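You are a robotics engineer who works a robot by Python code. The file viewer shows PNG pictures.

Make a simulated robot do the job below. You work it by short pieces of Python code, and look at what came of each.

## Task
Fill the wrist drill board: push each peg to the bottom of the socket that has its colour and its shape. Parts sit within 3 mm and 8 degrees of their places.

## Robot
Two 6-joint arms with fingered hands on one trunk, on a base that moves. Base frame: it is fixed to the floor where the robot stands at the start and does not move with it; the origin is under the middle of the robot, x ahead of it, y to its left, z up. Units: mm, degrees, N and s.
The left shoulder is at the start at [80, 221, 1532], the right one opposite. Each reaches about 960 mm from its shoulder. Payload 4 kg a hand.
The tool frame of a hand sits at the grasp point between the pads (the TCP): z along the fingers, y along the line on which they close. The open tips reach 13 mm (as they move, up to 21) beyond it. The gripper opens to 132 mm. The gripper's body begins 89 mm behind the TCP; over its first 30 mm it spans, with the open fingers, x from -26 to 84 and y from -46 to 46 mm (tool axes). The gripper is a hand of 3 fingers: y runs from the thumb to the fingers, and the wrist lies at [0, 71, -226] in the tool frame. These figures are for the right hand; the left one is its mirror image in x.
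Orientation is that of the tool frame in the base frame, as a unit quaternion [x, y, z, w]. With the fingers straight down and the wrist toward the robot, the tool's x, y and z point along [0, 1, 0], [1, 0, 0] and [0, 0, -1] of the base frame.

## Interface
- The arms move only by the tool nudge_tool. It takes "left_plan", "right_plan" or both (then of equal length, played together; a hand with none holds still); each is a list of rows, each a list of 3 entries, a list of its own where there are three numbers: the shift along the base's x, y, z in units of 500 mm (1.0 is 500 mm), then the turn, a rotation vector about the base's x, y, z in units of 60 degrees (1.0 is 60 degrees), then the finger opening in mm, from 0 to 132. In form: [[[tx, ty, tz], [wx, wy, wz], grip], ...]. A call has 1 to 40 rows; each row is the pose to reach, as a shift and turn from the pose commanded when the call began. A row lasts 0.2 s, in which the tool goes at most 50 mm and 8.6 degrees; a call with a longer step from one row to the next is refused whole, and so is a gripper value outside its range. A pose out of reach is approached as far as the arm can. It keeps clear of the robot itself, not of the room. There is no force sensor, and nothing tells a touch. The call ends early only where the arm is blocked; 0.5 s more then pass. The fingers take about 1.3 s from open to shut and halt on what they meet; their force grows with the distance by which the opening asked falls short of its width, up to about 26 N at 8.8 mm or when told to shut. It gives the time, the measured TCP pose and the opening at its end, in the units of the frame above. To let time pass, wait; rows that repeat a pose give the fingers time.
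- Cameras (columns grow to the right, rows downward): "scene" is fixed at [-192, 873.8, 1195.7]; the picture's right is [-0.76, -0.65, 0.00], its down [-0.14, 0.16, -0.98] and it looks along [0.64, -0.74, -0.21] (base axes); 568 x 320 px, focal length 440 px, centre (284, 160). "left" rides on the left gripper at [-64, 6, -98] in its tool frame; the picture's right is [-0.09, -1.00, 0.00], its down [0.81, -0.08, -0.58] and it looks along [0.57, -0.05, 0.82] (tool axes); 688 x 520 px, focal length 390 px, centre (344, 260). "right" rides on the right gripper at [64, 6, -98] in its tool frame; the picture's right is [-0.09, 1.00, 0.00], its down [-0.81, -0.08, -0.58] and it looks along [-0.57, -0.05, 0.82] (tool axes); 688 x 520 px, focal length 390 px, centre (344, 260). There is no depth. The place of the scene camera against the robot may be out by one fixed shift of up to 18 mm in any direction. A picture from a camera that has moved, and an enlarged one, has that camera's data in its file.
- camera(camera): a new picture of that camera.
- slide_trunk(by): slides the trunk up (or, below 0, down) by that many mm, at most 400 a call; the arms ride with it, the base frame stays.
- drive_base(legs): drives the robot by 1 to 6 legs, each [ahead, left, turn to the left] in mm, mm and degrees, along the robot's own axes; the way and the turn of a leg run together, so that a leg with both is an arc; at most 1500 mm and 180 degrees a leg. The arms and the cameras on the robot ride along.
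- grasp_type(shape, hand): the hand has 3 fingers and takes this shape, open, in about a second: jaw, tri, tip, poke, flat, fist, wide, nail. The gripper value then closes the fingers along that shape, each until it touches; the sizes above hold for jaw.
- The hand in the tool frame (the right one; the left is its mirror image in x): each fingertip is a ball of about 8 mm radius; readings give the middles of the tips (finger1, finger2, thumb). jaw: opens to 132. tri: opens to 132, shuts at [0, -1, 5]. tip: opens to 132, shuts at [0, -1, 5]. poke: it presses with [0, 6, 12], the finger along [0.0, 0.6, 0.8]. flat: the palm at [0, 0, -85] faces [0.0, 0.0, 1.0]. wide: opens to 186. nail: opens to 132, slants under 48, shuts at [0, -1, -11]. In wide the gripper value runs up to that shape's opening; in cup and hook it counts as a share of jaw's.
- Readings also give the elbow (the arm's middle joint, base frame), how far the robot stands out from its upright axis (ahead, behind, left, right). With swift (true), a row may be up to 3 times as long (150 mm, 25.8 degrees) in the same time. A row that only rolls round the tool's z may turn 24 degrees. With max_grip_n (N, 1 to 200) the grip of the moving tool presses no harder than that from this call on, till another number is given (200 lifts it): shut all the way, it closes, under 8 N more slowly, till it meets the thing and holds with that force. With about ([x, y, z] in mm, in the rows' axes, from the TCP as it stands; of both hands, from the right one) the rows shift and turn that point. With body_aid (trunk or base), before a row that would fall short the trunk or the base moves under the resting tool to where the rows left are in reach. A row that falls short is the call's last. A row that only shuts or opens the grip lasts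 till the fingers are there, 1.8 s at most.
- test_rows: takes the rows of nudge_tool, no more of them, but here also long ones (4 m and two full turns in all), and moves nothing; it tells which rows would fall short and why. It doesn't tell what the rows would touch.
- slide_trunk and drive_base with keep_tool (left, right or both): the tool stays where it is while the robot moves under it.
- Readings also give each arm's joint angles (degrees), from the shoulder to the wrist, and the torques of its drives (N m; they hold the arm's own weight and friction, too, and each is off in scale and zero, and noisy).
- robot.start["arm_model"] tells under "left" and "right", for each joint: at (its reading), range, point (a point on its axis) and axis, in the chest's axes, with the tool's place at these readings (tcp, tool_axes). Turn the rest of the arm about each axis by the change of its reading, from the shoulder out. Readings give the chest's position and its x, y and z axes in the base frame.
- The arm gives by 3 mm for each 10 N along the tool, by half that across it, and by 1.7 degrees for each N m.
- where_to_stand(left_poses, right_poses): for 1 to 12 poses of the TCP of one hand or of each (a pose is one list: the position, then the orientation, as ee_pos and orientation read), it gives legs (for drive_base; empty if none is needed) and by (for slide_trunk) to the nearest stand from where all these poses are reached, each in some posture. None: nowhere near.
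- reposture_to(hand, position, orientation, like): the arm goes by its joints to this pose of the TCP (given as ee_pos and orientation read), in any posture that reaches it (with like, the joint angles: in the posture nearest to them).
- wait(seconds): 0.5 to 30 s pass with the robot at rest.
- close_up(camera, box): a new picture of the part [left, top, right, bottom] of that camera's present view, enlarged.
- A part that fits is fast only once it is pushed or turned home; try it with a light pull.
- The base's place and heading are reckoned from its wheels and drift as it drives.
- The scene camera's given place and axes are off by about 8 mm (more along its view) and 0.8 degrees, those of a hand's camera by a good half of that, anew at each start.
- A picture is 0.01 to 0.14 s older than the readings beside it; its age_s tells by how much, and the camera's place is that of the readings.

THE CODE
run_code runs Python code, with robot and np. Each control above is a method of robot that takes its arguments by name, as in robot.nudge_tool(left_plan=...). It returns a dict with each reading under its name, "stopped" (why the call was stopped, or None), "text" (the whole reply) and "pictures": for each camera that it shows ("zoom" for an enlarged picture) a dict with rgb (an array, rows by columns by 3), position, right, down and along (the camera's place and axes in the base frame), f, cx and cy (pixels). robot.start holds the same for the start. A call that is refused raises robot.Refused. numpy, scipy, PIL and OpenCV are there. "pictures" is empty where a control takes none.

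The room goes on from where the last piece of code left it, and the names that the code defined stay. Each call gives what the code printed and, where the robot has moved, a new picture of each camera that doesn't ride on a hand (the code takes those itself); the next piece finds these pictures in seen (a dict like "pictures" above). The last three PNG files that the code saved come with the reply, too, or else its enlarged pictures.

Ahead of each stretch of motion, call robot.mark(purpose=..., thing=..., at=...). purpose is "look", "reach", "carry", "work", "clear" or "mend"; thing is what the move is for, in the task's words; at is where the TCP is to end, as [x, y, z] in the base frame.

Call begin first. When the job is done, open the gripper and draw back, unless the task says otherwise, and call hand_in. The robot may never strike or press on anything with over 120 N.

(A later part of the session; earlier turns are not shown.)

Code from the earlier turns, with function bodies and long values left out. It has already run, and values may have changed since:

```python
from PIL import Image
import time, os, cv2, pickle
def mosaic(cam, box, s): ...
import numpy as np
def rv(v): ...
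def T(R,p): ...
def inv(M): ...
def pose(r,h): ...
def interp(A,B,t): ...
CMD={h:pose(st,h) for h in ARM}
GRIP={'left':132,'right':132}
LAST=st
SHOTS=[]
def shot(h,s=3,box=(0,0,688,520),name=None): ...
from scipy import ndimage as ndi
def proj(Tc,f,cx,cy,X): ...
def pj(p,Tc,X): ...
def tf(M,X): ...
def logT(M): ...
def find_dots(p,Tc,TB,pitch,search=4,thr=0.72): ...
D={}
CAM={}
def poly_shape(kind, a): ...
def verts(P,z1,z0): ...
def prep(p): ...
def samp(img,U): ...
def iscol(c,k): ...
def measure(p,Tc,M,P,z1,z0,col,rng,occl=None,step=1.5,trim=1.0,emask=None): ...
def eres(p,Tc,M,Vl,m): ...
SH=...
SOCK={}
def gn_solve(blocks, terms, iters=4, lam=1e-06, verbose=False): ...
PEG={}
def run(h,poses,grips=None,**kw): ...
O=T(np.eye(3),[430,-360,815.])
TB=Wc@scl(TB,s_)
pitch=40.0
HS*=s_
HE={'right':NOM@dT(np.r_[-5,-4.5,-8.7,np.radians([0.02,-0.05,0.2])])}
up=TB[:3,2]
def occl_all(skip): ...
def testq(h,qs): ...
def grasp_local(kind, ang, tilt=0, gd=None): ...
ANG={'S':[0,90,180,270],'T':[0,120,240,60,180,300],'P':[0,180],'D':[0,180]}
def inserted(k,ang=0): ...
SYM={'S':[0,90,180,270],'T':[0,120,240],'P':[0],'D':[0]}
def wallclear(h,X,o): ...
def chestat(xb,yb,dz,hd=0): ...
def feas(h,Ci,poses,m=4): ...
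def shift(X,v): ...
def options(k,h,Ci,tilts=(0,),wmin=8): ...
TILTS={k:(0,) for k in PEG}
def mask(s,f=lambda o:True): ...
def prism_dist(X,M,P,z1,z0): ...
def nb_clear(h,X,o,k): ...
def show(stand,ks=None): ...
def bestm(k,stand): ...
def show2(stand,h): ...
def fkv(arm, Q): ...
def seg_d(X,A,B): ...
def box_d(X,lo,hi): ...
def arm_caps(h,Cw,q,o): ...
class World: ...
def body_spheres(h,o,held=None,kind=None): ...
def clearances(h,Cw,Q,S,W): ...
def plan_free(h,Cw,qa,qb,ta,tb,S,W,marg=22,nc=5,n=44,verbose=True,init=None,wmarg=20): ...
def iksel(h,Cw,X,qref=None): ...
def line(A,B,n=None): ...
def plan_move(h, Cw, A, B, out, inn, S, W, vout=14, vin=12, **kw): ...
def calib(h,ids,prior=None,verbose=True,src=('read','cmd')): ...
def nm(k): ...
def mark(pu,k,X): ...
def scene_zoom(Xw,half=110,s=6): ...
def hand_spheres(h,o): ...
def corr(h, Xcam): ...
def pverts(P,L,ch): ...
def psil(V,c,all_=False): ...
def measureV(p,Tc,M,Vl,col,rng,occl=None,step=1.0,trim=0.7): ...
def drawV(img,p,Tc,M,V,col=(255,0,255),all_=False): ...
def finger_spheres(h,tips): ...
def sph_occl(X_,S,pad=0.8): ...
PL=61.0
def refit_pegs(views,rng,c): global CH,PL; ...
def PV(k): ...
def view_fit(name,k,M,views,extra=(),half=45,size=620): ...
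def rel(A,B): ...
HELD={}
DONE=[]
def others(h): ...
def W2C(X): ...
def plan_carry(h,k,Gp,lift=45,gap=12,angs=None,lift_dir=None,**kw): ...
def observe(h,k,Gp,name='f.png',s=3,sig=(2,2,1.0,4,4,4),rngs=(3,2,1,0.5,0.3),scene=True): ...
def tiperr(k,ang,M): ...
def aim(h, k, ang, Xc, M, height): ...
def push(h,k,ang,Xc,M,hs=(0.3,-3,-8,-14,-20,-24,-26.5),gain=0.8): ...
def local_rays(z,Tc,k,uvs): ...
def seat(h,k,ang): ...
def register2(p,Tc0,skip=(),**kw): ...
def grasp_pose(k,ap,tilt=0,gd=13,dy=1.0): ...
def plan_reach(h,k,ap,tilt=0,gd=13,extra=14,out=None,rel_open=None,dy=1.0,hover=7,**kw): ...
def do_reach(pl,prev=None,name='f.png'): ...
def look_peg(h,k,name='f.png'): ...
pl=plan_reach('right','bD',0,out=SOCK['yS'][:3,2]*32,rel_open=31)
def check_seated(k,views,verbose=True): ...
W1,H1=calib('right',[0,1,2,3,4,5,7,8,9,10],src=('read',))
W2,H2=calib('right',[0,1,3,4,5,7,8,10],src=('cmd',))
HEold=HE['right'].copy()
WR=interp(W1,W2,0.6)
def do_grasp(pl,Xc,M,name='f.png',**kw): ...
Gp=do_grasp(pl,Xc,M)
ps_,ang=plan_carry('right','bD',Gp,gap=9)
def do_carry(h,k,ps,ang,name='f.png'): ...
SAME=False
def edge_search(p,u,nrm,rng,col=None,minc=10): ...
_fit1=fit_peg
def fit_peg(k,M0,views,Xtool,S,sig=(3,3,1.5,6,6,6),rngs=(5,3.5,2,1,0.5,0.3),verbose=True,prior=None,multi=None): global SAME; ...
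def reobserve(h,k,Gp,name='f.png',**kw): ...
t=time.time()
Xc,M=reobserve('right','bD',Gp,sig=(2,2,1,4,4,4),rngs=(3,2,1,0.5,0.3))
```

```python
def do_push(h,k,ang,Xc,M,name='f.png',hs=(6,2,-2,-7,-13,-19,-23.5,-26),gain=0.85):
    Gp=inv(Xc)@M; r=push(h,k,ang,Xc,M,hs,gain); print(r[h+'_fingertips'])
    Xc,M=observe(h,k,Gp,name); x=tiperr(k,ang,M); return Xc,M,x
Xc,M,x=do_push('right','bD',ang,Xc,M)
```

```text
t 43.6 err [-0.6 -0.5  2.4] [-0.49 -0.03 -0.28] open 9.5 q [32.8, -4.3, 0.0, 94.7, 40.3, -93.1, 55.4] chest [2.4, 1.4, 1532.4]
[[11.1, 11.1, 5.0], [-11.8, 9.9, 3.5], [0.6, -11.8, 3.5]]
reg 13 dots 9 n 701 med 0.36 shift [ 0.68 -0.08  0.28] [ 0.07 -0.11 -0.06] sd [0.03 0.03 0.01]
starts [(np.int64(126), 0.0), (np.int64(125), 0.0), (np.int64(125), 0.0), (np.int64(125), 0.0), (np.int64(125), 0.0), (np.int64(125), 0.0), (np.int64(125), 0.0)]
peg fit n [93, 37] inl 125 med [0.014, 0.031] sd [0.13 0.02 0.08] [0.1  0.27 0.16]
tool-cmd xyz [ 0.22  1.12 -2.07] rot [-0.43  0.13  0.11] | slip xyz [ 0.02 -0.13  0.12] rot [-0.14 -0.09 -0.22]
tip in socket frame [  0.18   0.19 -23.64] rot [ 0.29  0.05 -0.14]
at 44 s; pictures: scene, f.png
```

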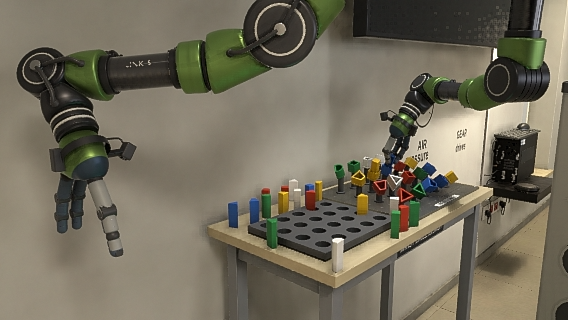

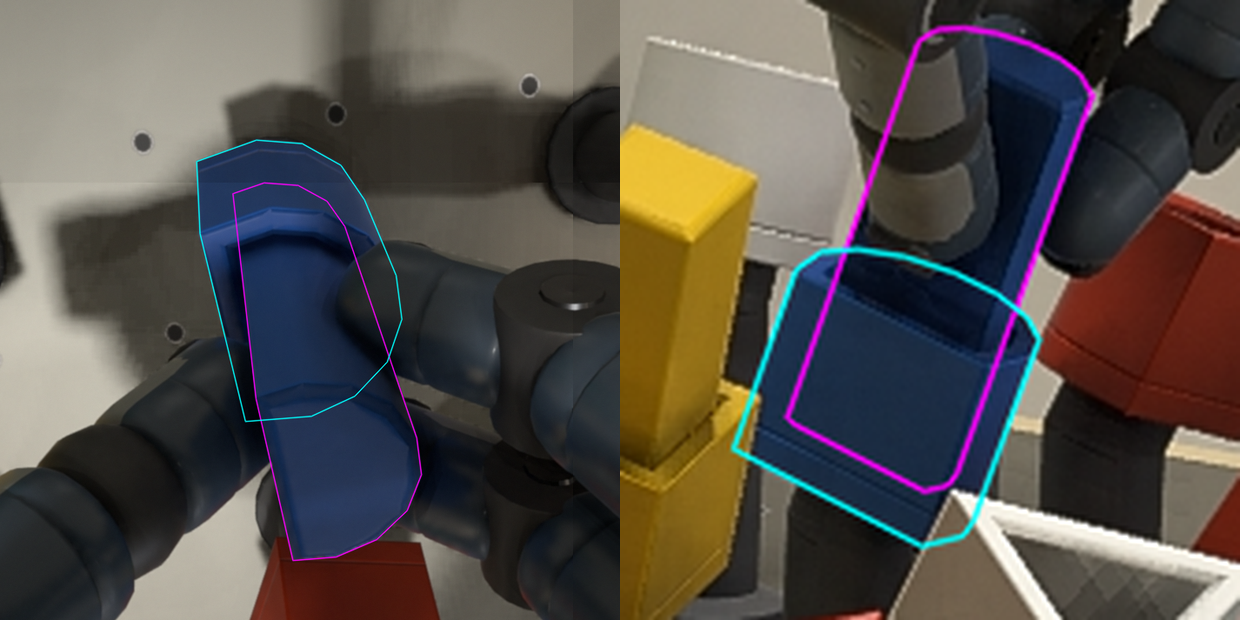

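```python
def next_peg(h,prev,ang,k,ap,rel_open=None,**kw):
    if prev not in DONE: seat(h,prev,ang)
    ro=rel_open or float(np.round(LAST[h+'_opening']+15))
    return plan_reach(h,k,ap,out=SOCK[prev][:3,2]*32,rel_open=ro,**kw)
def scene_check(k,name=None):
    sz=scene_zoom(tf(PEG[k],[0,0,-15]),45); Ms,_=check_seated(k,[(sz,CAM['s'])])
    if name: view_fit(name,k,Ms,[(sz,CAM['s'])])
pl=next_peg('right','bD',ang,'rT',240)
Xc,M=do_reach(pl,'bD'); scene_check('bD','s.png')
```

```text
{'near': 5, 'near_mid': 22, 'wall': 58, 'far': 118, 'col': 112, 'lim': 13, 'q6': -90, 'len': 383, 'zmax': 963, 'cost': 222}
rows 16 every row is in reach open 24.0 nb {} wall 58.0 q [-18.  16.  63.  40. -84.  80.]
t 44.8 err [ 0.4 -0.1  0.5] [-0.39 -0.03 -0.14] open 24.8 q [32.7, -4.3, 0.0, 94.5, 40.3, -93.0, 55.3] chest [2.1, 1.3, 1531.6]
t 48.4 err [-0.4  0.4  0.1] [ 0.04  0.01 -0.28] open 23.4 q [-17.6, 13.7, 0.0, 72.2, 39.9, -88.6, 85.0] chest [4.2, 1.6, 1531.5]
reg 14 dots 3 n 361 med 0.8 shift [ 0.75  0.8  -0.23] [ 0.06 -0.04 -0.05] sd [0.05 0.07 0.05]
peg fit n [139] inl 118 med [0.061] sd [0.08 0.12 0.21] [0.09 0.07 0.13]
tool-cmd xyz [-0.71  0.06 -0.71] rot [0.1  0.08 0.26] | peg moved xyz [-0.09 -0.19  0.39] rot [0.07 0.01 0.3 ]
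seated bD inl 104 top offset [ 0.33  0.01 -0.04] [0.3 0.2 0. ]
at 48 s; pictures: scene, f.png, s.png
```

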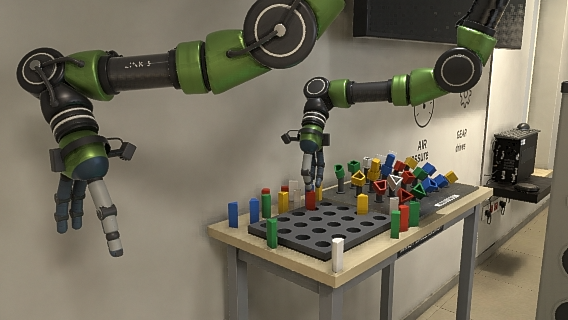

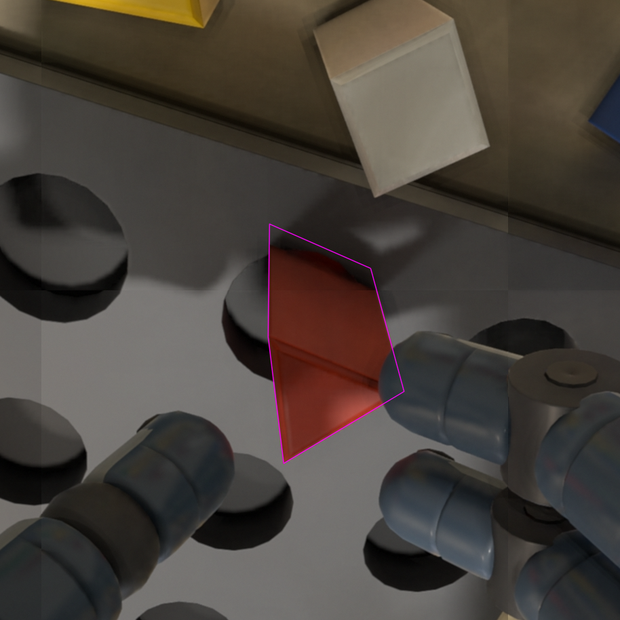

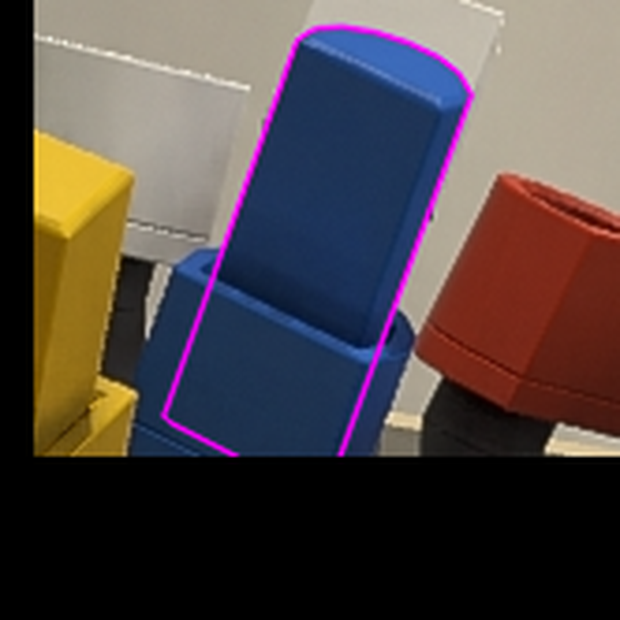

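```python
def register2(p,Tc0,skip=(),w=(1.0,0.25),rngs=((10,3),(5,1),(2.5,0.5)),verbose=True,occ=None):
    Tc=Tc0; sc=p['f']/1171; d=find_dots(p,Tc,TB,pitch,5); skip=tuple(skip)+tuple(DONE)
    def pri(Tc): x=logT(inv(Tc0)@Tc); return np.r_[x[:3]/w[0],np.degrees(x[3:])/w[1]]*1.0
    objs=[(('s',k),M,poly_shape(k[1],SH[k[1]]),k[0]) for k,M in SOCK.items()]+[(('p',k),M,PV(k),k[0]) for k,M in PEG.items() if k not in skip]
    for it,(rng,c) in enumerate(rngs):
        terms=[(['c'],pri,None)]
        if len(d):
            terms.append((['c'],lambda Tc,d=d,X=tf(TB,np.c_[d[:,:2]*pitch,0*d[:,0]]):4*(pj(p,Tc,X)-d[:,2:4]).ravel(),c*4))
            if it==0 and len(d)>=5: Tc=gn_solve({'c':Tc},terms,6)[0]['c']
        for key,M,P,col in objs:
            oc=occl_all(key); o2=oc if occ is None else (lambda c_,X,oc=oc:oc(c_,X)|occ(c_,X)); rg=rng*sc*max(1,min(2,250/np.linalg.norm(M[:3,3]-Tc[:3,3])))
            if key[0]=='s': m=measure(p,Tc,M,P,0,-HS,col,rg,o2); V_=verts(P,0,-HS)
            else: m=measureV(p,Tc,M,P,col,rg,o2,1.5); V_=P
            if m: terms.append((['c'],lambda Tc,M=M,V=V_,m=m:eres(p,Tc,M,V,m)/sc,c))
        b,sd=gn_solve({'c':Tc},terms,4); Tc=b['c']
        if it==0: d=find_dots(p,Tc,TB,pitch,0.8)
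    R=np.concatenate([t[1](Tc) for t in terms[1:]]+[[0]]); x=logT(inv(Tc0)@Tc)
    if verbose: print('reg',p['id'],'dots',len(d),'n',len(R),'med',np.median(np.abs(R)).round(2),'shift',x[:3].round(2),np.degrees(x[3:]).round(2),'sd',sd['c'][:3].round(2))
    p['sd']=sd['c']; D[p['id']]=d
    return Tc
Gp=do_grasp(pl,Xc,M)
ps_,ang=plan_carry('right','rT',Gp,gap=9,lift=50)
```

```text
t 51.2 err [-0.6 -2.   0.3] [-0.04  0.1  -0.37] open 6.2 q [-17.5, 15.3, 0.0, 64.2, 40.0, -84.1, 80.5] chest [4.3, 1.8, 1531.5]
[[11.7, 10.3, 4.4], [-11.3, 7.9, 4.9], [-0.1, -10.3, 1.8]]
reg 15 dots 1 n 181 med 0.65 shift [-1.06 -0.45  0.53] [0.06 0.07 0.09] sd [0.09 0.06 0.08]
starts [(np.int64(150), 0.0), (np.int64(150), 0.0), (np.int64(149), 0.0), (np.int64(149), 0.0), (np.int64(149), 0.0), (np.int64(149), 0.0), (np.int64(149), 0.0)]
peg fit n [40, 116] inl 151 med [0.022, 0.039] sd [0.09 0.1  0.08] [0.14 0.25 0.37]
tool-cmd xyz [-1.    0.73  0.5 ] rot [-0.11 -0.06  0.4 ] | slip xyz [0.64 0.19 2.12] rot [ 3.51  4.99 -0.13]
  option 0 q [ -62.  -29.   94.  -73.  -58. -135.] margin 33 wall 301
  option 120 q [-50. -24.  97. -19. -87.  80.] margin 21 wall 307
{'near': 1, 'near_mid': 22, 'wall': 57, 'far': 176, 'col': 104, 'lim': 14, 'q6': -91, 'len': 283, 'zmax': 920, 'cost': 280}
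ang 120 rows 16 every row is in reach
at 51 s; pictures: scene, f.png
```

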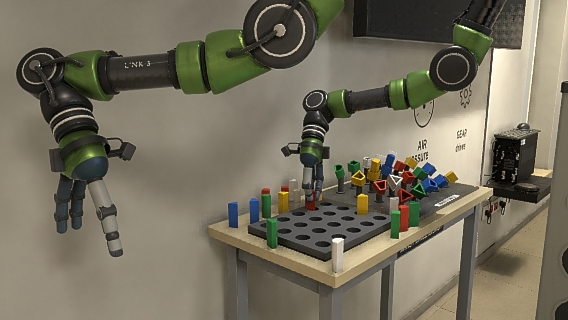

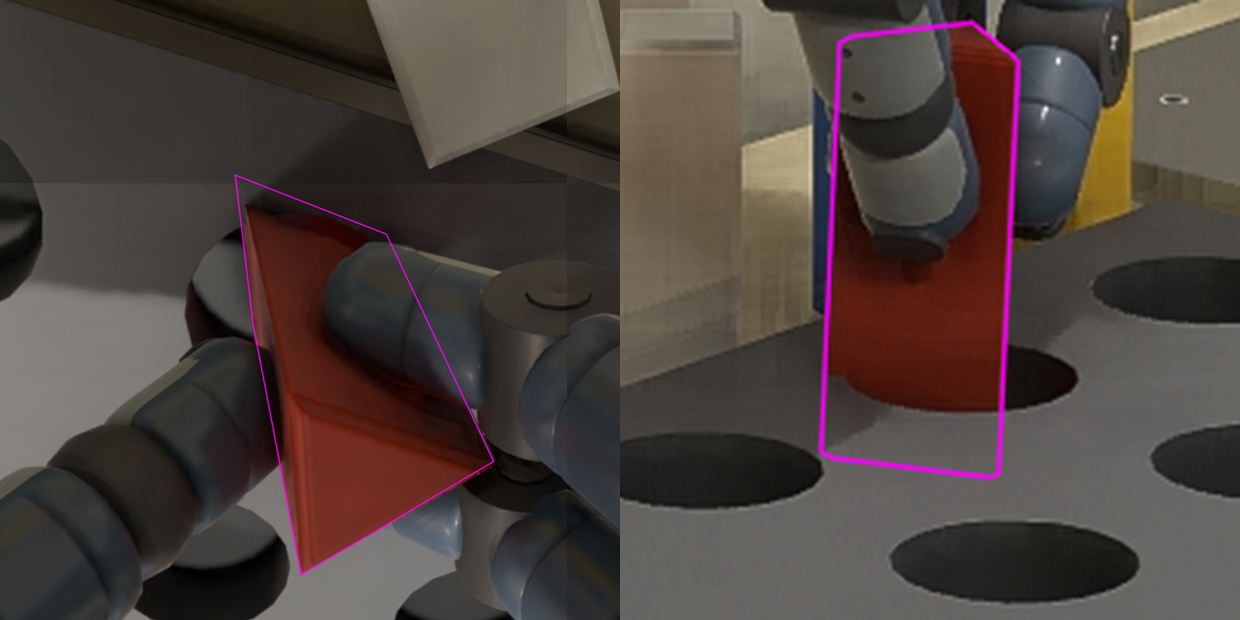

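```python
Xc,M,x=do_carry('right','rT',ps_,ang)
```

```text
t 55.1 err [-0.4 -1.   0.3] [ 0.   -0.16 -0.07] open 5.4 q [-57.7, -25.1, 0.0, 101.5, -16.8, -92.0, 85.8] chest [1.1, 1.2, 1531.4]
[[11.7, 10.3, 4.4], [-11.3, 7.9, 4.9], [0.1, -9.8, 2.6]]
reg 16 dots 5 n 720 med 0.49 shift [-0.26 -0.46 -0.04] [-0.02 -0.01 -0.1 ] sd [0.03 0.03 0.04]
starts [(np.int64(133), 0.0), (np.int64(131), 0.1), (np.int64(131), 0.1), (np.int64(130), 0.1), (np.int64(130), 0.1), (np.int64(106), 1.2), (np.int64(101), 2.2)]
peg fit n [85, 72] inl 132 med [0.043, 0.071] sd [0.17 0.31 0.3 ] [0.19 0.14 0.17]
tool-cmd xyz [-0.73 -0.2   0.32] rot [-0.05 -0.06  0.05] | slip xyz [ 0.3   0.04 -0.  ] rot [ 0.43  0.54 -1.55]
tip in socket frame [-0.6  -0.24  8.67] rot [ 0.36  0.52 -1.61]
at 55 s; pictures: scene, f.png
```

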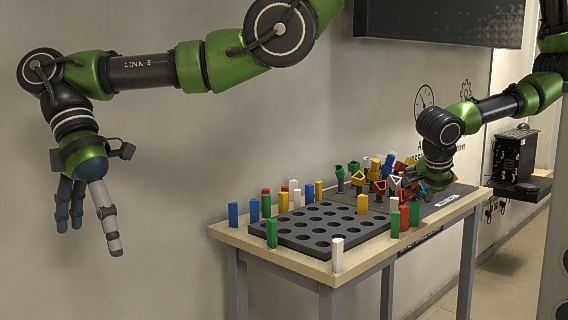

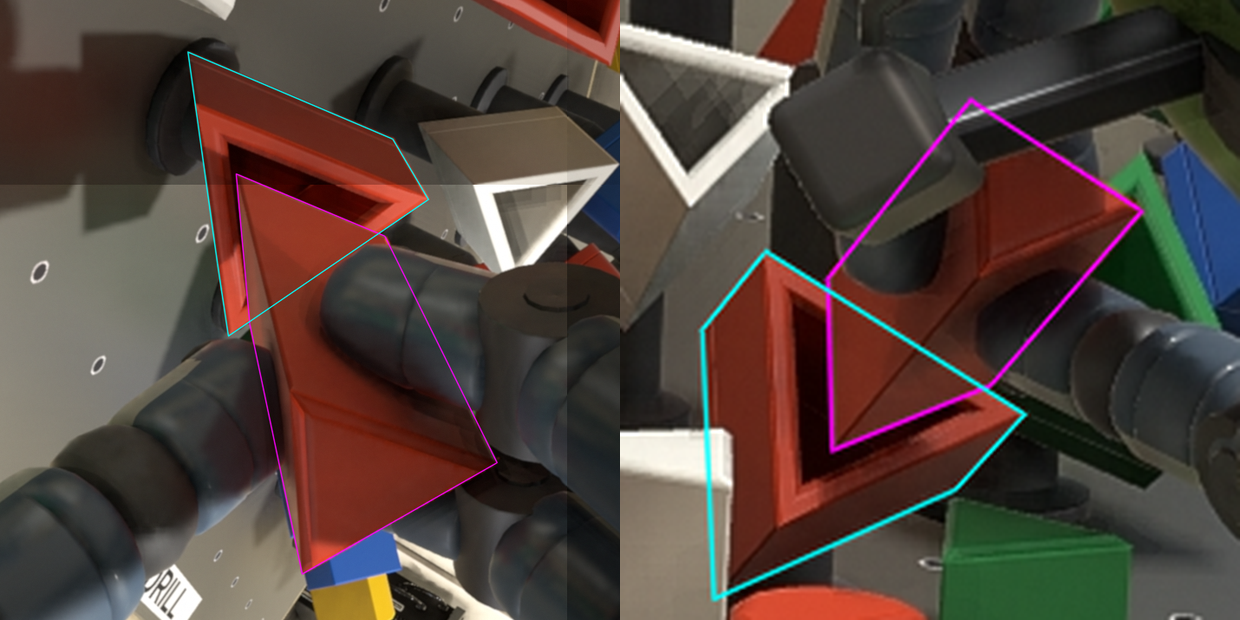

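```python
Xc,M,x=do_push('right','rT',ang,Xc,M)
```

```text
t 57.0 err [-0.8  0.9  1.9] [-0.16  0.09 -0.11] open 5.4 q [-50.5, -24.1, 0.0, 97.0, -19.1, -87.3, 79.1] chest [2.0, 2.7, 1532.0]
[[11.7, 10.3, 4.4], [-11.3, 7.9, 4.9], [0.1, -9.8, 2.6]]
reg 17 dots 4 n 606 med 0.52 shift [-0.37  0.29  0.48] [ 0.14 -0.07  0.  ] sd [0.02 0.02 0.02]
starts [(np.int64(37), 0.0), (np.int64(37), 0.2), (np.int64(34), 6.8), (np.int64(34), 6.9), (np.int64(34), 6.8), (np.int64(34), 7.1), (np.int64(33), 6.9)]
peg fit n [24, 8] inl 31 med [0.027, 0.009] sd [0.73 0.83 0.73] [3.3  1.44 1.45]
tool-cmd xyz [-0.43  0.39 -1.62] rot [ 0.08 -0.04 -0.06] | slip xyz [-0.52 -0.23 -0.06] rot [-0.6  -0.06  1.26]
tip in socket frame [ -0.16  -0.56 -24.08] rot [-0.47  0.14  1.13]
at 57 s; pictures: scene, f.png
```

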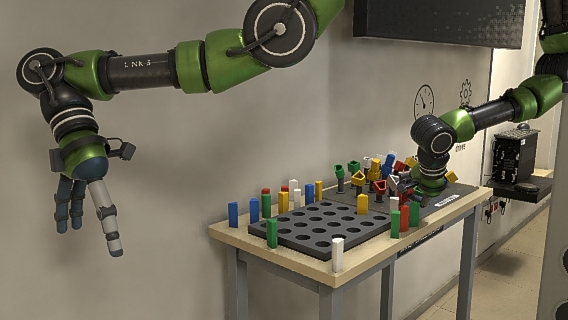

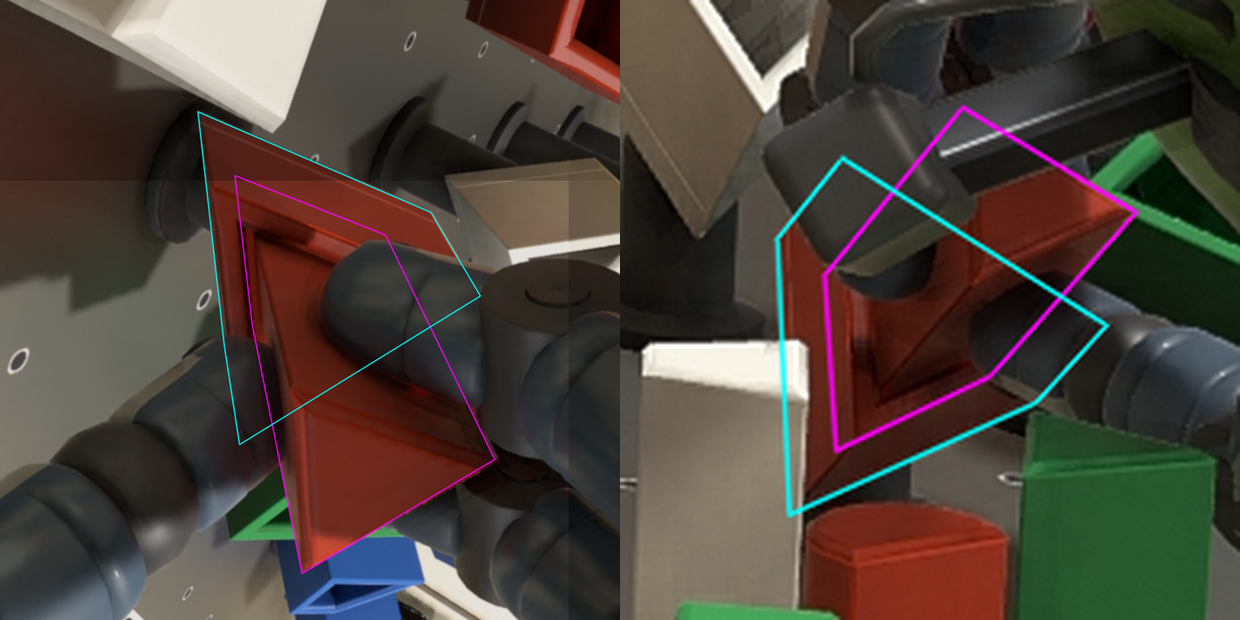

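```python
seat('right','rT',ang)
def lean(G,deg=5):
    # expected peg pose in the tool after the squeeze
    Cn=T(np.eye(3),[0,0,5]); return T(np.eye(3),[0,1,-1.2])@Cn@T(rv([np.radians(deg),0,0]),[0,0,0])@inv(Cn)@inv(G)
print((lean(grasp_local('S',0,0,13)[0])).round(2))
def options(k,h,Ci,tilts=(0,),wmin=8,gd=13):
    out=[]
    for tl in tilts:
        for a in ANG[k[1]]:
            G,rev,w=grasp_local(k[1],a,tl,gd); X=PEG[k]@G
            wc=wallclear(h,X,w+10)
            if wc<wmin-(12 if k=='wT' else 0): continue
            f=feas(h,Ci,[X,shift(X,up*45)])
            if not f: continue
            for b in SYM[k[1]]:
                fs=[]
                for dg in(3,7):
                    Y=inserted(k,b)@inv(lean(G,dg)); fs.append(feas(h,Ci,[Y,shift(Y,SOCK[k][:3,2]*43)],2) if wallclear(h,Y,w+12)>=wmin else None)
                if all(fs): out.append(dict(k=k,h=h,tilt=tl,rev=rev,ap=a,ai=b,qp=f[0],qi=fs[0][0],m=min(f[1],fs[0][1],fs[1][1]),wc=wc,Y=Y))
    return out
def show2(stand,h,ks=None,n=4,gd=13):
    Ci=inv(chestat(*stand)); print('STAND',stand,h)
    for k in ks or PEG:
        if k in DONE: continue
        os_=options(k,h,Ci,TILTS[k],gd=gd)
        if not os_: continue
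        os_.sort(key=lambda o:(o['rev']*(k[1]=='T')*200+abs(o['tilt'])*5+np.degrees(abs(o['qp'][5]-o['qi'][5]))-min(o['m'],12)*5))
        s=''
        for o in os_[:n]:
            G,_,w=grasp_local(k[1],o['ap'],o['tilt'],gd)
            s+=' |%s t%d %d>%d m%d w%d q7 %d>%d %s %s'%(' rev' if o['rev'] else '',o['tilt'],o['ap'],o['ai'],o['m'],o['wc'],np.degrees(o['qp'][5]),np.degrees(o['qi'][5]),{a:float(b) for a,b in nb_clear(h,PEG[k]@G,w+11,k).items()} or '',{'I'+a:float(b) for a,b in nb_clear(h,o['Y'],w+15,k).items() if a!='s'+k} or '')
        print(' ',k,len(os_),s)
for s in((0,0,0),(0,-325,-15)):
    for h in('right','left'): show2(s,h)
```

```text
[[ -1.     0.     0.     0.  ]
 [  0.     1.     0.09   2.29]
 [  0.     0.09  -1.   -14.16]
 [  0.     0.     0.     1.  ]]
STAND (0, 0, 0) right
  gD 1  | t0 0>0 m16 w22 q7 -93>152  
  wS 2  | t0 90>180 m13 w59 q7 -86>-155 {'yP': 2.9}  | t0 180>90 m13 w39 q7 152>-155  
  wT 2  | rev t-25 300>120 m19 w-2 q7 -77>4 {'bS': 3.4}  | rev t-25 300>0 m12 w-2 q7 -77>69 {'bS': 3.4} 
  bS 4  | t0 270>90 m20 w35 q7 -133>-142   | t0 180>90 m6 w13 q7 -49>-59 {'wS': 1.5, 'yD': -10.5}  | t0 180>180 m11 w13 q7 -49>-142 {'wS': 1.5, 'yD': -10.5}  | t0 270>0 m6 w35 q7 -133>-59  
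  yT 8  | t0 120>0 m16 w211 q7 -152>-150   | t0 240>0 m8 w156 q7 66>68   | rev t0 60>0 m19 w222 q7 -88>-93   | rev t0 180>0 m33 w182 q7 115>134  
  wD 1  | t0 0>0 m5 w258 q7 55>-165  
  gS 6  | t0 90>180 m22 w293 q7 90>89 {'rD': -10.5}  | t0 0>90 m13 w338 q7 -136>-73   | t0 0>180 m3 w338 q7 -136>-166   | t0 90>0 m13 w293 q7 90>-73 {'rD': -10.5} 
  rD 1  | rev t0 180>0 m33 w328 q7 -91>132  
  gT 5  | t0 240>0 m4 w331 q7 -165>0 {'wP': 1.7}  | rev t0 180>120 m13 w330 q7 -86>-34   | rev t0 300>240 m22 w294 q7 96>21 {'rD': -10.5}  | rev t0 180>0 m22 w330 q7 -86>21  
STAND (0, 0, 0) left
  gD 1  | t0 0>0 m8 w22 q7 161>-87  
  yP 1  | rev t0 180>0 m20 w32 q7 -135>16 {'rS': -1.3} 
  rP 2  | rev t0 180>0 m24 w10 q7 -83>9 {'wS': 2.4}  | rev t10 180>0 m28 w16 q7 -83>22 {'rS': 3.9, 'wS': -0.5} 
  gS 3  | t0 0>180 m23 w338 q7 -83>-116   | t0 180>0 m9 w262 q7 66>-116   | t0 270>270 m12 w311 q7 157>-116 {'rD': -4.2} 
  gT 12  | t0 120>120 m26 w294 q7 126>128 {'rD': -2.6}  | t0 240>120 m17 w331 q7 -80>-44 {'wP': 1.7}  | t0 120>0 m23 w294 q7 126>33 {'rD': -2.6}  | t0 240>240 m21 w331 q7 -80>33 {'wP': 1.7} 
STAND (0, -325, -15) right
  yT 6  | t0 120>0 m37 w211 q7 -112>-104   | t0 240>0 m36 w156 q7 85>98   | t0 240>240 m36 w156 q7 85>-104   | t0 120>120 m36 w211 q7 -112>98  
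  gS 4  | t0 90>180 m35 w293 q7 114>126 {'rD': -10.5}  | t0 0>180 m30 w338 q7 -112>-126   | t0 0>270 m30 w338 q7 -112>126   | t0 90>90 m36 w293 q7 114>-126 {'rD': -10.5} 
  rD 1  | rev t0 180>0 m15 w328 q7 -72>-147  
  gT 8  | t0 240>120 m17 w331 q7 -119>-88 {'wP': 1.7}  | t0 0>120 m26 w261 q7 88>127 {'wP': 0.0}  | t0 0>0 m17 w261 q7 88>-88 {'wP': 0.0}  | t0 240>240 m26 w331 q7 -119>127 {'wP': 1.7} 
  wP 1  | rev t0 180>0 m25 w280 q7 -130>98 {'gT': -9.6} 
STAND (0, -325, -15) left
  bT 2  | t0 120>0 m11 w10 q7 115>-157   | rev t0 180>240 m21 w23 q7 -146>129 {'bP': -7.8} 
  bP 1  | rev t0 180>0 m30 w23 q7 96>102  
  gD 1  | t0 0>0 m33 w22 q7 113>-133  
  rP 2  | rev t0 180>0 m21 w10 q7 -127>-43 {'wS': 2.4}  | rev t10 180>0 m28 w16 q7 -130>-29 {'rS': 3.9, 'wS': -0.5} 
  wT 5  | rev t15 60>240 m20 w5 q7 -91>5   | rev t25 60>240 m17 w8 q7 -86>19   | rev t15 60>0 m30 w5 q7 -91>69   | rev t25 60>0 m21 w8 q7 -86>78  
  bS 6  | t0 270>90 m14 w35 q7 155>146   | t0 0>90 m16 w39 q7 -89>-98 {'yD': -10.5}  | t0 270>0 m5 w35 q7 155>65   | t0 0>270 m5 w39 q7 -89>65 {'yD': -10.5} 
  gP 1  | rev t0 180>0 m12 w99 q7 -65>-114  
  gS 2  | t0 90>180 m13 w293 q7 -69>-77 {'rD': -10.5}  | t0 90>0 m13 w293 q7 -69>84 {'rD': -10.5} 
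  gT 5  | t0 240>120 m19 w331 q7 -121>-45 {'wP': 1.7}  | t0 240>240 m25 w331 q7 -121>13 {'wP': 1.7}  | t0 240>0 m23 w331 q7 -121>35 {'wP': 1.7}  | rev t0 300>120 m15 w323 q7 -70>-14 {'rD': -10.5}
at 57 s; pictures: none, as the robot has not moved
```

```python
_pc=plan_carry
def plan_carry(h,k,Gp,**kw):
    ps,a=_pc(h,k,Gp,**kw); Y=inserted(k,a)@inv(Gp)
    print('  at the bottom, near:',{j:float(d) for j,d in nb_clear(h,Y,LAST[h+'_opening']+15,k).items()}); return ps,a
pl=next_peg('right','rT',ang,'yT',240)
Xc,M=do_reach(pl,'rT','g.png'); scene_check('rT')
Gp=do_grasp(pl,Xc,M)
ps_,ang=plan_carry('right','yT',Gp,gap=9,lift=50)
```

```text
{'near': 4, 'near_mid': 23, 'wall': 157, 'far': 192, 'col': 97, 'lim': 7, 'q6': -92, 'len': 176, 'zmax': 922, 'cost': 177}
rows 14 every row is in reach open 24.2 nb {} wall 156.8 q [ -16.   -2.   85.   36. -100.   66.]
t 58.3 err [-0.1 -1.3  0.9] [-0.16  0.09 -0.11] open 21.1 q [-50.2, -24.1, 0.0, 96.8, -19.2, -87.1, 78.9] chest [2.6, 1.6, 1531.8]
t 61.6 err [0.8 0.7 1.4] [-0.07 -0.02 -0.1 ] open 24.0 q [-16.0, -3.3, 0.0, 92.8, 37.2, -105.0, 70.1] chest [3.1, 2.0, 1531.3]
reg 18 dots 5 n 300 med 0.32 shift [-0.42 -0.62  0.91] [ 0.06  0.05 -0.05] sd [0.06 0.09 0.04]
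peg fit n [134] inl 133 med [0.041] sd [0.08 0.12 0.21] [0.09 0.07 0.13]
tool-cmd xyz [ 1.16 -0.31 -0.26] rot [-0.08  0.02  0.03] | peg moved xyz [0.31 0.35 0.51] rot [ 0.05 -0.02  0.47]
seated rT inl 60 top offset [-1.15  0.42 -0.14] [-0.5 -1.7 -2.3]
t 64.3 err [-0.3  0.2  1.3] [-0.16 -0.06  0.02] open 5.3 q [-15.8, -2.8, 0.0, 86.7, 36.2, -101.0, 66.2] chest [3.3, 2.0, 1531.3]
[[12.1, 11.6, 5.5], [-11.9, 8.9, 5.9], [-0.1, -11.5, 4.1]]
reg 19 dots 1 n 193 med 0.38 shift [0.11 0.43 1.33] [0.06 0.03 0.08] sd [0.23 0.15 0.08]
starts [(np.int64(193), 0.0), (np.int64(193), 0.0), (np.int64(193), 0.0), (np.int64(191), 0.0), (np.int64(187), 0.1), (np.int64(187), 0.1), (np.int64(141), 1.1)]
peg fit n [115, 101] inl 185 med [0.022, 0.045] sd [0.04 0.07 0.06] [0.12 0.09 0.13]
tool-cmd xyz [-1.11 -0.24 -0.37] rot [-0.23 -0.01  0.03] | slip xyz [-0.26  1.16 -0.49] rot [ 2.2   0.62 -2.08]
  option 240 q [  53.   15.   69.   17.  -62. -153.] margin 18 wall 160
{'near': 1, 'near_mid': 22, 'wall': 37, 'far': 64, 'col': 122, 'lim': 7, 'q6': -69, 'len': 643, 'zmax': 971, 'cost': 1445}
ang 240 rows 27 every row is in reach
  at the bottom, near: {}
at 64 s; pictures: scene, g.png, f.png
```

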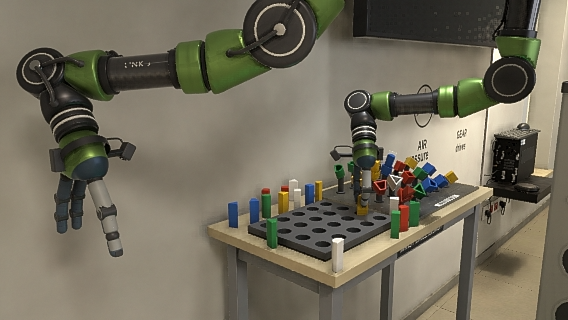

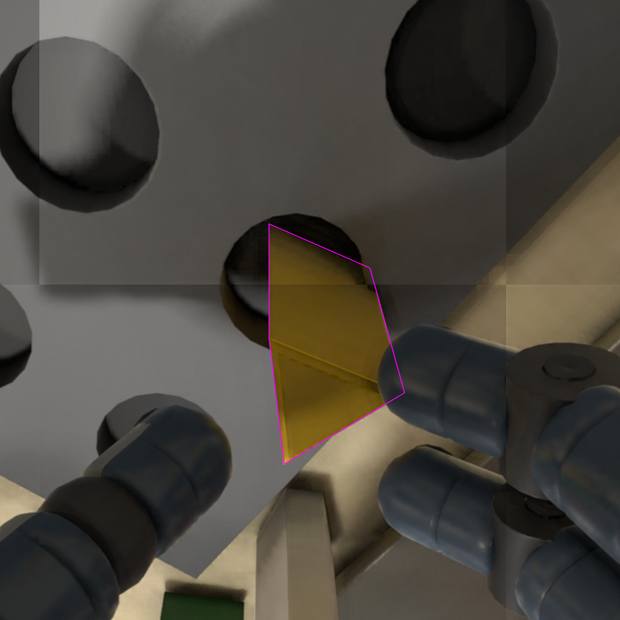

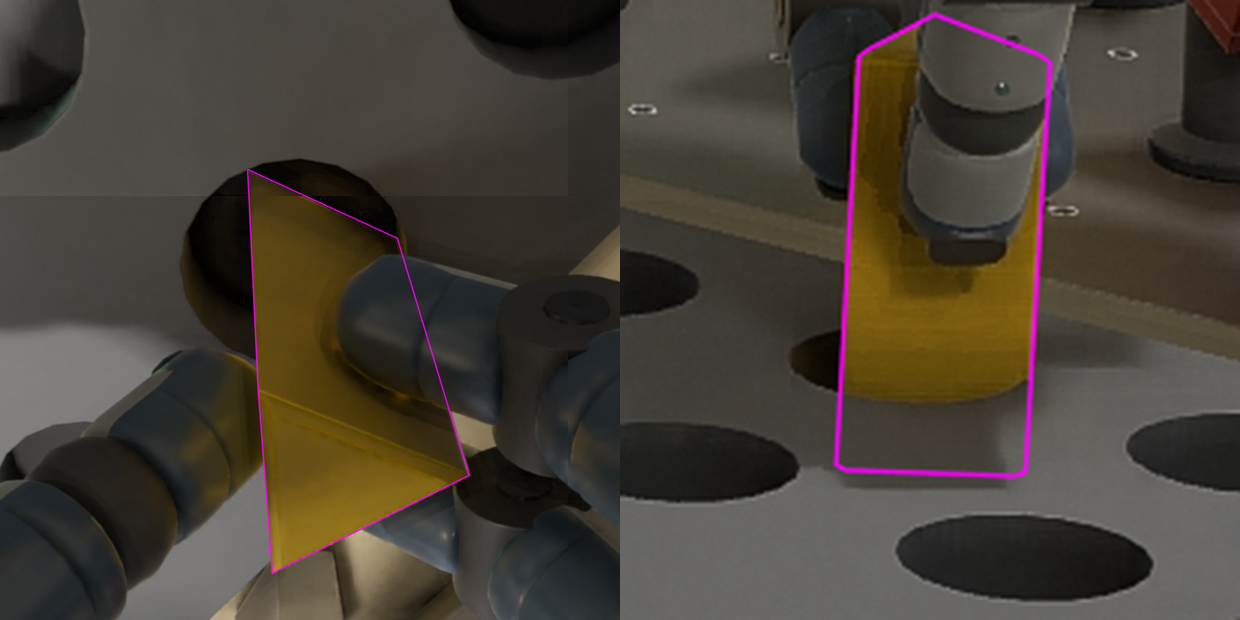

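```python
print([x[:3,3].round().tolist() for x in ps_])
Xc,M,x=do_carry('right','yT',ps_,ang)
```

```text
[[379.0, -69.0, 862.0], [379.0, -69.0, 876.0], [379.0, -69.0, 893.0], [385.0, -72.0, 908.0], [409.0, -83.0, 910.0], [436.0, -96.0, 912.0], [463.0, -108.0, 917.0], [491.0, -122.0, 925.0], [517.0, -138.0, 934.0], [539.0, -158.0, 943.0], [555.0, -181.0, 951.0], [565.0, -207.0, 957.0], [570.0, -235.0, 961.0], [571.0, -265.0, 964.0], [568.0, -297.0, 966.0], [562.0, -328.0, 967.0], [554.0, -360.0, 968.0], [543.0, -392.0, 969.0], [530.0, -423.0, 971.0], [515.0, -452.0, 971.0], [500.0, -479.0, 969.0], [483.0, -505.0, 964.0], [467.0, -528.0, 957.0], [454.0, -546.0, 948.0], [445.0, -557.0, 938.0], [445.0, -556.0, 929.0], [447.0, -553.0, 925.0]]
t 70.4 err [-0.4 -1.3 -0.1] [ 0.1  -0.03  0.01] open 5.2 q [54.9, 15.6, 0.0, 73.3, 17.2, -67.4, -153.7] chest [4.0, -0.9, 1532.2]
[[12.4, 10.1, 3.4], [-11.8, 7.1, 4.4], [0.4, -9.7, 2.8]]
reg 20 dots 10 n 697 med 0.37 shift [-0.45 -0.07  0.61] [ 0.12 -0.   -0.04] sd [0.04 0.05 0.05]
starts [(np.int64(143), 0.0), (np.int64(141), 2.0), (np.int64(139), 0.2), (np.int64(138), 1.6), (np.int64(138), 0.3), (np.int64(137), 1.7), (np.int64(136), 1.6)]
peg fit n [57, 114] inl 144 med [0.034, 0.035] sd [0.09 0.1  0.08] [0.11 0.1  0.23]
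tool-cmd xyz [ 0.47 -1.45 -0.03] rot [-0.07  0.07 -0.02] | slip xyz [ 1.48 -1.24  0.44] rot [ 1.55  2.47 -0.99]
tip in socket frame [-1.37  1.07  9.47] rot [ 1.58  2.37 -0.96]
at 70 s; pictures: scene, f.png
```

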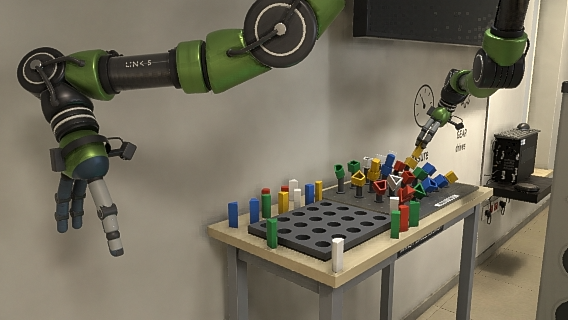

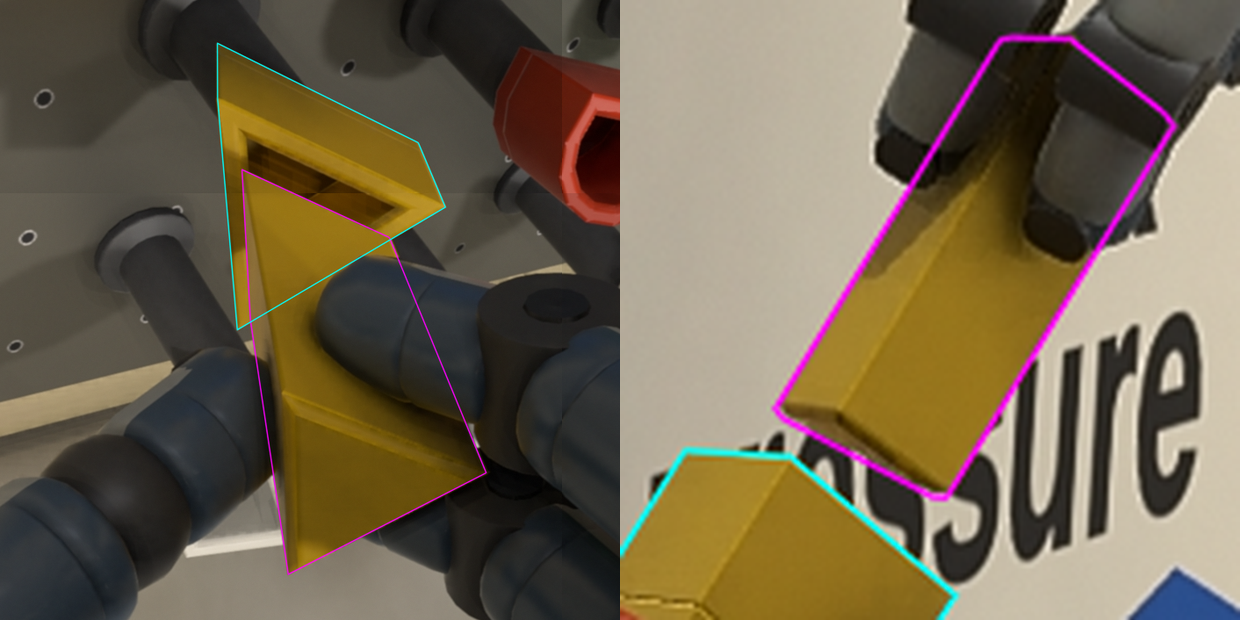

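```python
def closeview(h,k,M,name='f.png',half=30):
    Tc=CAM[SHOTS[-1]['id']]; c=tf(M,[0,0,-45]); u=proj(Tc,390.3,344,260,c)[0]; hp=half*390/np.linalg.norm(c-Tc[:3,3])
    p=mosaic(h,[int(u[0]-hp),int(u[1]-hp),int(u[0]+hp),int(u[1]+hp)],6)
    a=np.clip((p['rgb']/255.)**0.75*255*1.15,0,255).astype(np.uint8); b=a.copy(); drawV(b,p,Tc,M,PV(k),all_=True); Image.fromarray(np.hstack([a,b])).save(name); return p
p6=closeview('right','yT',M)
```

```text
at 70 s; pictures: f.png
```

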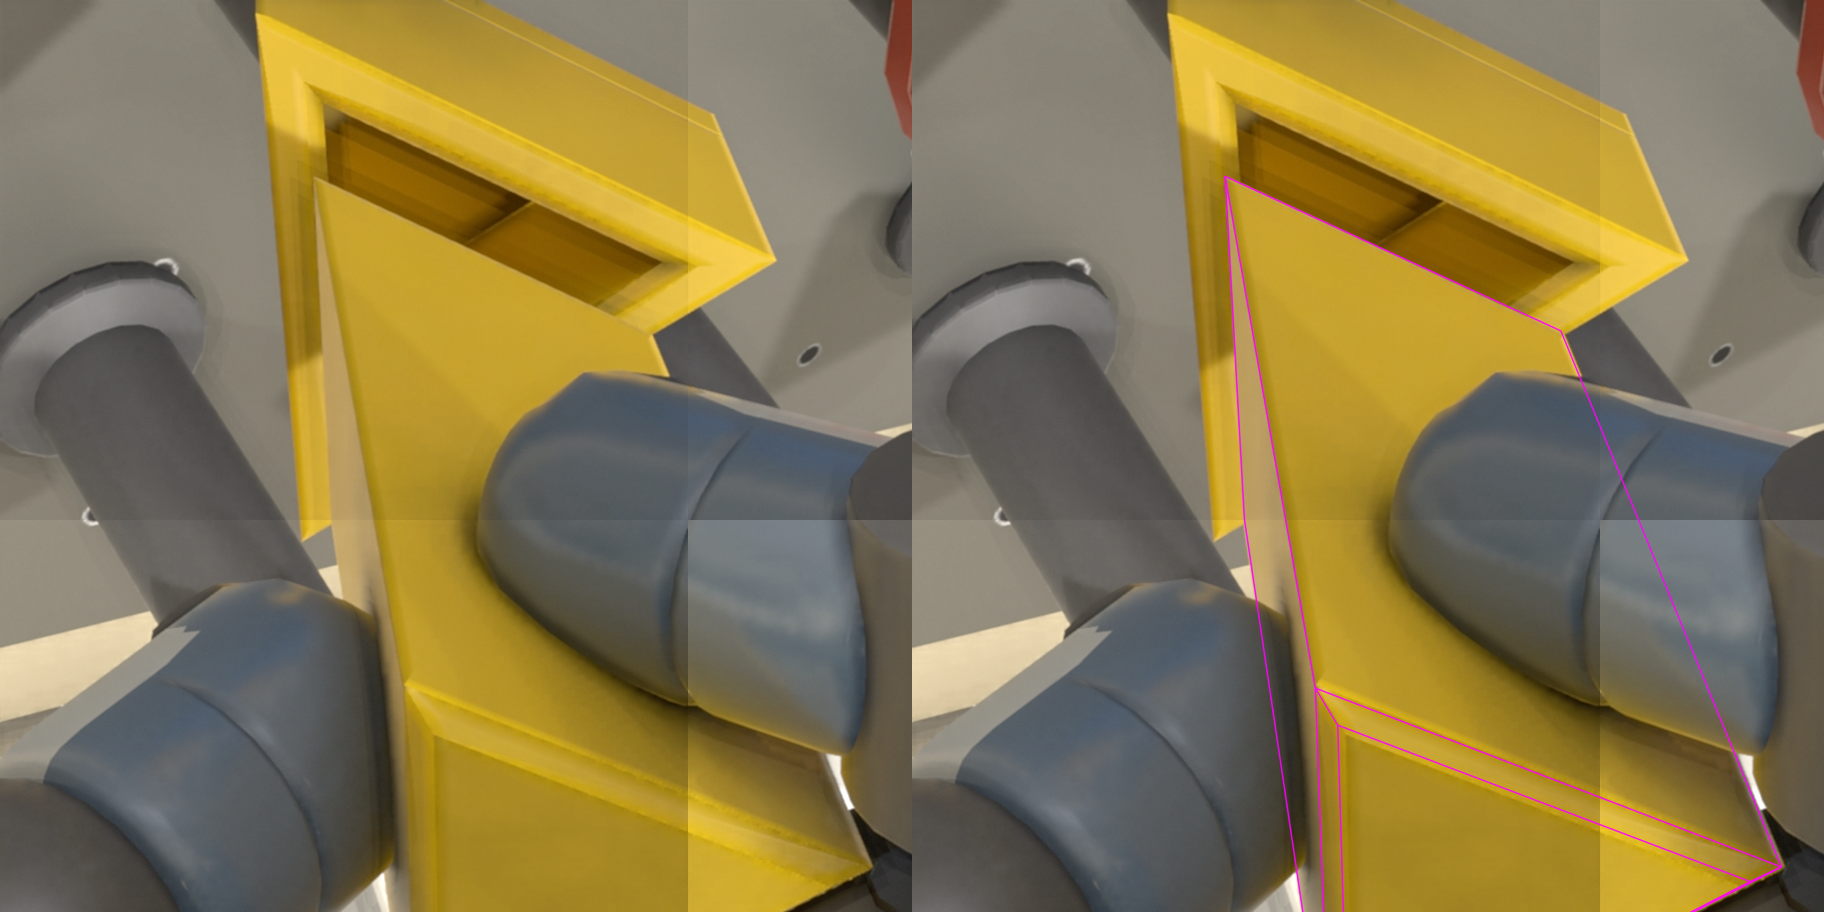

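```python
_ic=iscol
def iscol(c,k):
    if not SAME: return _ic(c,k)
    r,g,b=c[...,0]+1,c[...,1]+1,c[...,2]+1
    if k=='r': return (r>1.35*g)&(r>1.5*b)&(r>25)
    if k=='g': return (g>1.15*r)&(g>1.08*b)&(g>18)
    if k=='b': return (b>1.35*r)&(b>1.12*g)&(b>24)
    if k=='y': return (r>1.7*b)&(g>1.4*b)&(g>0.58*r)&(r>40)
    if k=='w': return (np.maximum(r,g)<1.4*b)&(b<1.08*r)&(r>60)
Xc,M,x=do_push('right','yT',ang,Xc,M,gain=0.9)
```

```text
t 72.3 err [ 1.  -1.7  1.5] [0.25 0.31 0.21] open 5.2 q [53.4, 16.9, 0.0, 66.3, 19.2, -63.7, -155.3] chest [3.9, -1.0, 1532.2]
[[12.4, 10.1, 3.4], [-11.8, 7.1, 4.4], [0.4, -9.7, 2.8]]
reg 21 dots 6 n 543 med 0.45 shift [ 0.34 -1.54 -0.74] [-0.14 -0.12 -0.07] sd [0.04 0.05 0.04]
starts [(np.int64(90), 0.0), (np.int64(83), 0.3), (np.int64(83), 0.8), (np.int64(82), 0.9), (np.int64(79), 2.3), (np.int64(58), 8.1), (np.int64(57), 8.2)]
peg fit n [88, 29] inl 89 med [0.042, 0.083] sd [0.08 0.1  0.1 ] [0.15 0.08 0.16]
tool-cmd xyz [ 0.16 -0.8  -1.7 ] rot [-0.21  0.14  0.09] | slip xyz [ 1.96 -0.51  0.33] rot [-0.45 -8.21  2.06]
tip in socket frame [  8.53  -1.14 -23.57] rot [-0.29 -8.13  1.85]
at 72 s; pictures: scene, f.png
```

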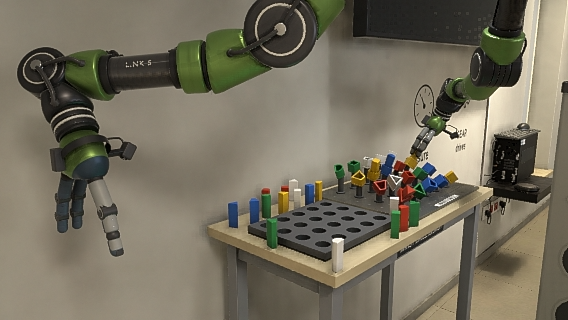

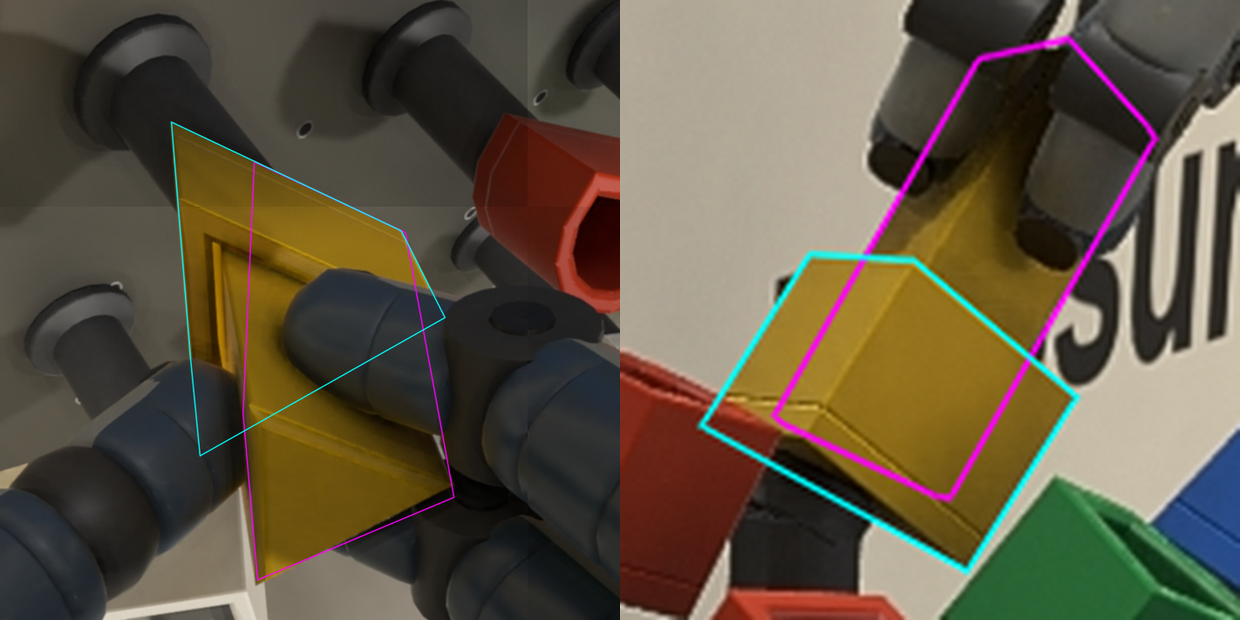

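```python
def fit_in(h,k,ang,Gp,p,name='f.png'):
    global SAME
    Xc=CAM[p['id']]@inv(HE[h]); S_=finger_spheres(h,LAST[h+'_fingertips']); vw=[(p,CAM[p['id']]),(scene_zoom(tf(Xc@Gp,[0,0,-30]),50),CAM['s'])]
    print('if it did not slip:',end=' '); tiperr(k,ang,Xc@Gp)
    # hide what is below the mouth
    S2=np.vstack([S_,np.r_[tf(inv(Xc)@SOCK[k],[0,0,-16]),21]])
    M=Xc@Gp; SAME=True
    try: M,inl=_fit1(k,M,vw,Xc,S2,(0.3,0.3,0.6,0.4,0.4,0.6),(1.2,0.8,0.5,0.3),True)
    finally: SAME=False
    view_fit(name,k,M,vw,[(SOCK[k],poly_shape(k[1],SH[k[1]]),0,-HS)]); print('tool-cmd',rel(WR@CMD[h],Xc)); return Xc,M,tiperr(k,ang,M)
def do_push(h,k,ang,Xc,M,name='f.png',hs=(6,2,-2,-7,-13,-19,-23.5,-26),gain=0.9):
    Gp=inv(Xc)@M; HELD[h]=(k,Gp); r=push(h,k,ang,Xc,M,hs,gain); print(r[h+'_fingertips'])
    p=shot(h,3); X0=WR@pose(r,h); old=PEG[k]; PEG[k]=X0@Gp
    try: CAM[p['id']]=register2(p,X0@HE[h],skip=(k,),occ=sph_occl(X0,finger_spheres(h,r[h+'_fingertips'])))
    finally: PEG[k]=old
    return fit_in(h,k,ang,Gp,p,name)
Xc,M,x=fit_in('right','yT',ang,HELD['right'][1],SHOTS[-1])
```

```text
if it did not slip: tip in socket frame [  0.33  -0.37 -24.33] rot [ 0.17  0.08 -0.2 ]
peg fit n [35, 25] inl 56 med [0.016, 0.017] sd [0.12 0.19 0.14] [0.34 0.27 0.45]
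tool-cmd xyz [ 0.16 -0.8  -1.7 ] rot [-0.21  0.14  0.09]
tip in socket frame [  0.38  -0.27 -24.16] rot [ 0.21  0.07 -0.28]
at 72 s; pictures: f.png
```

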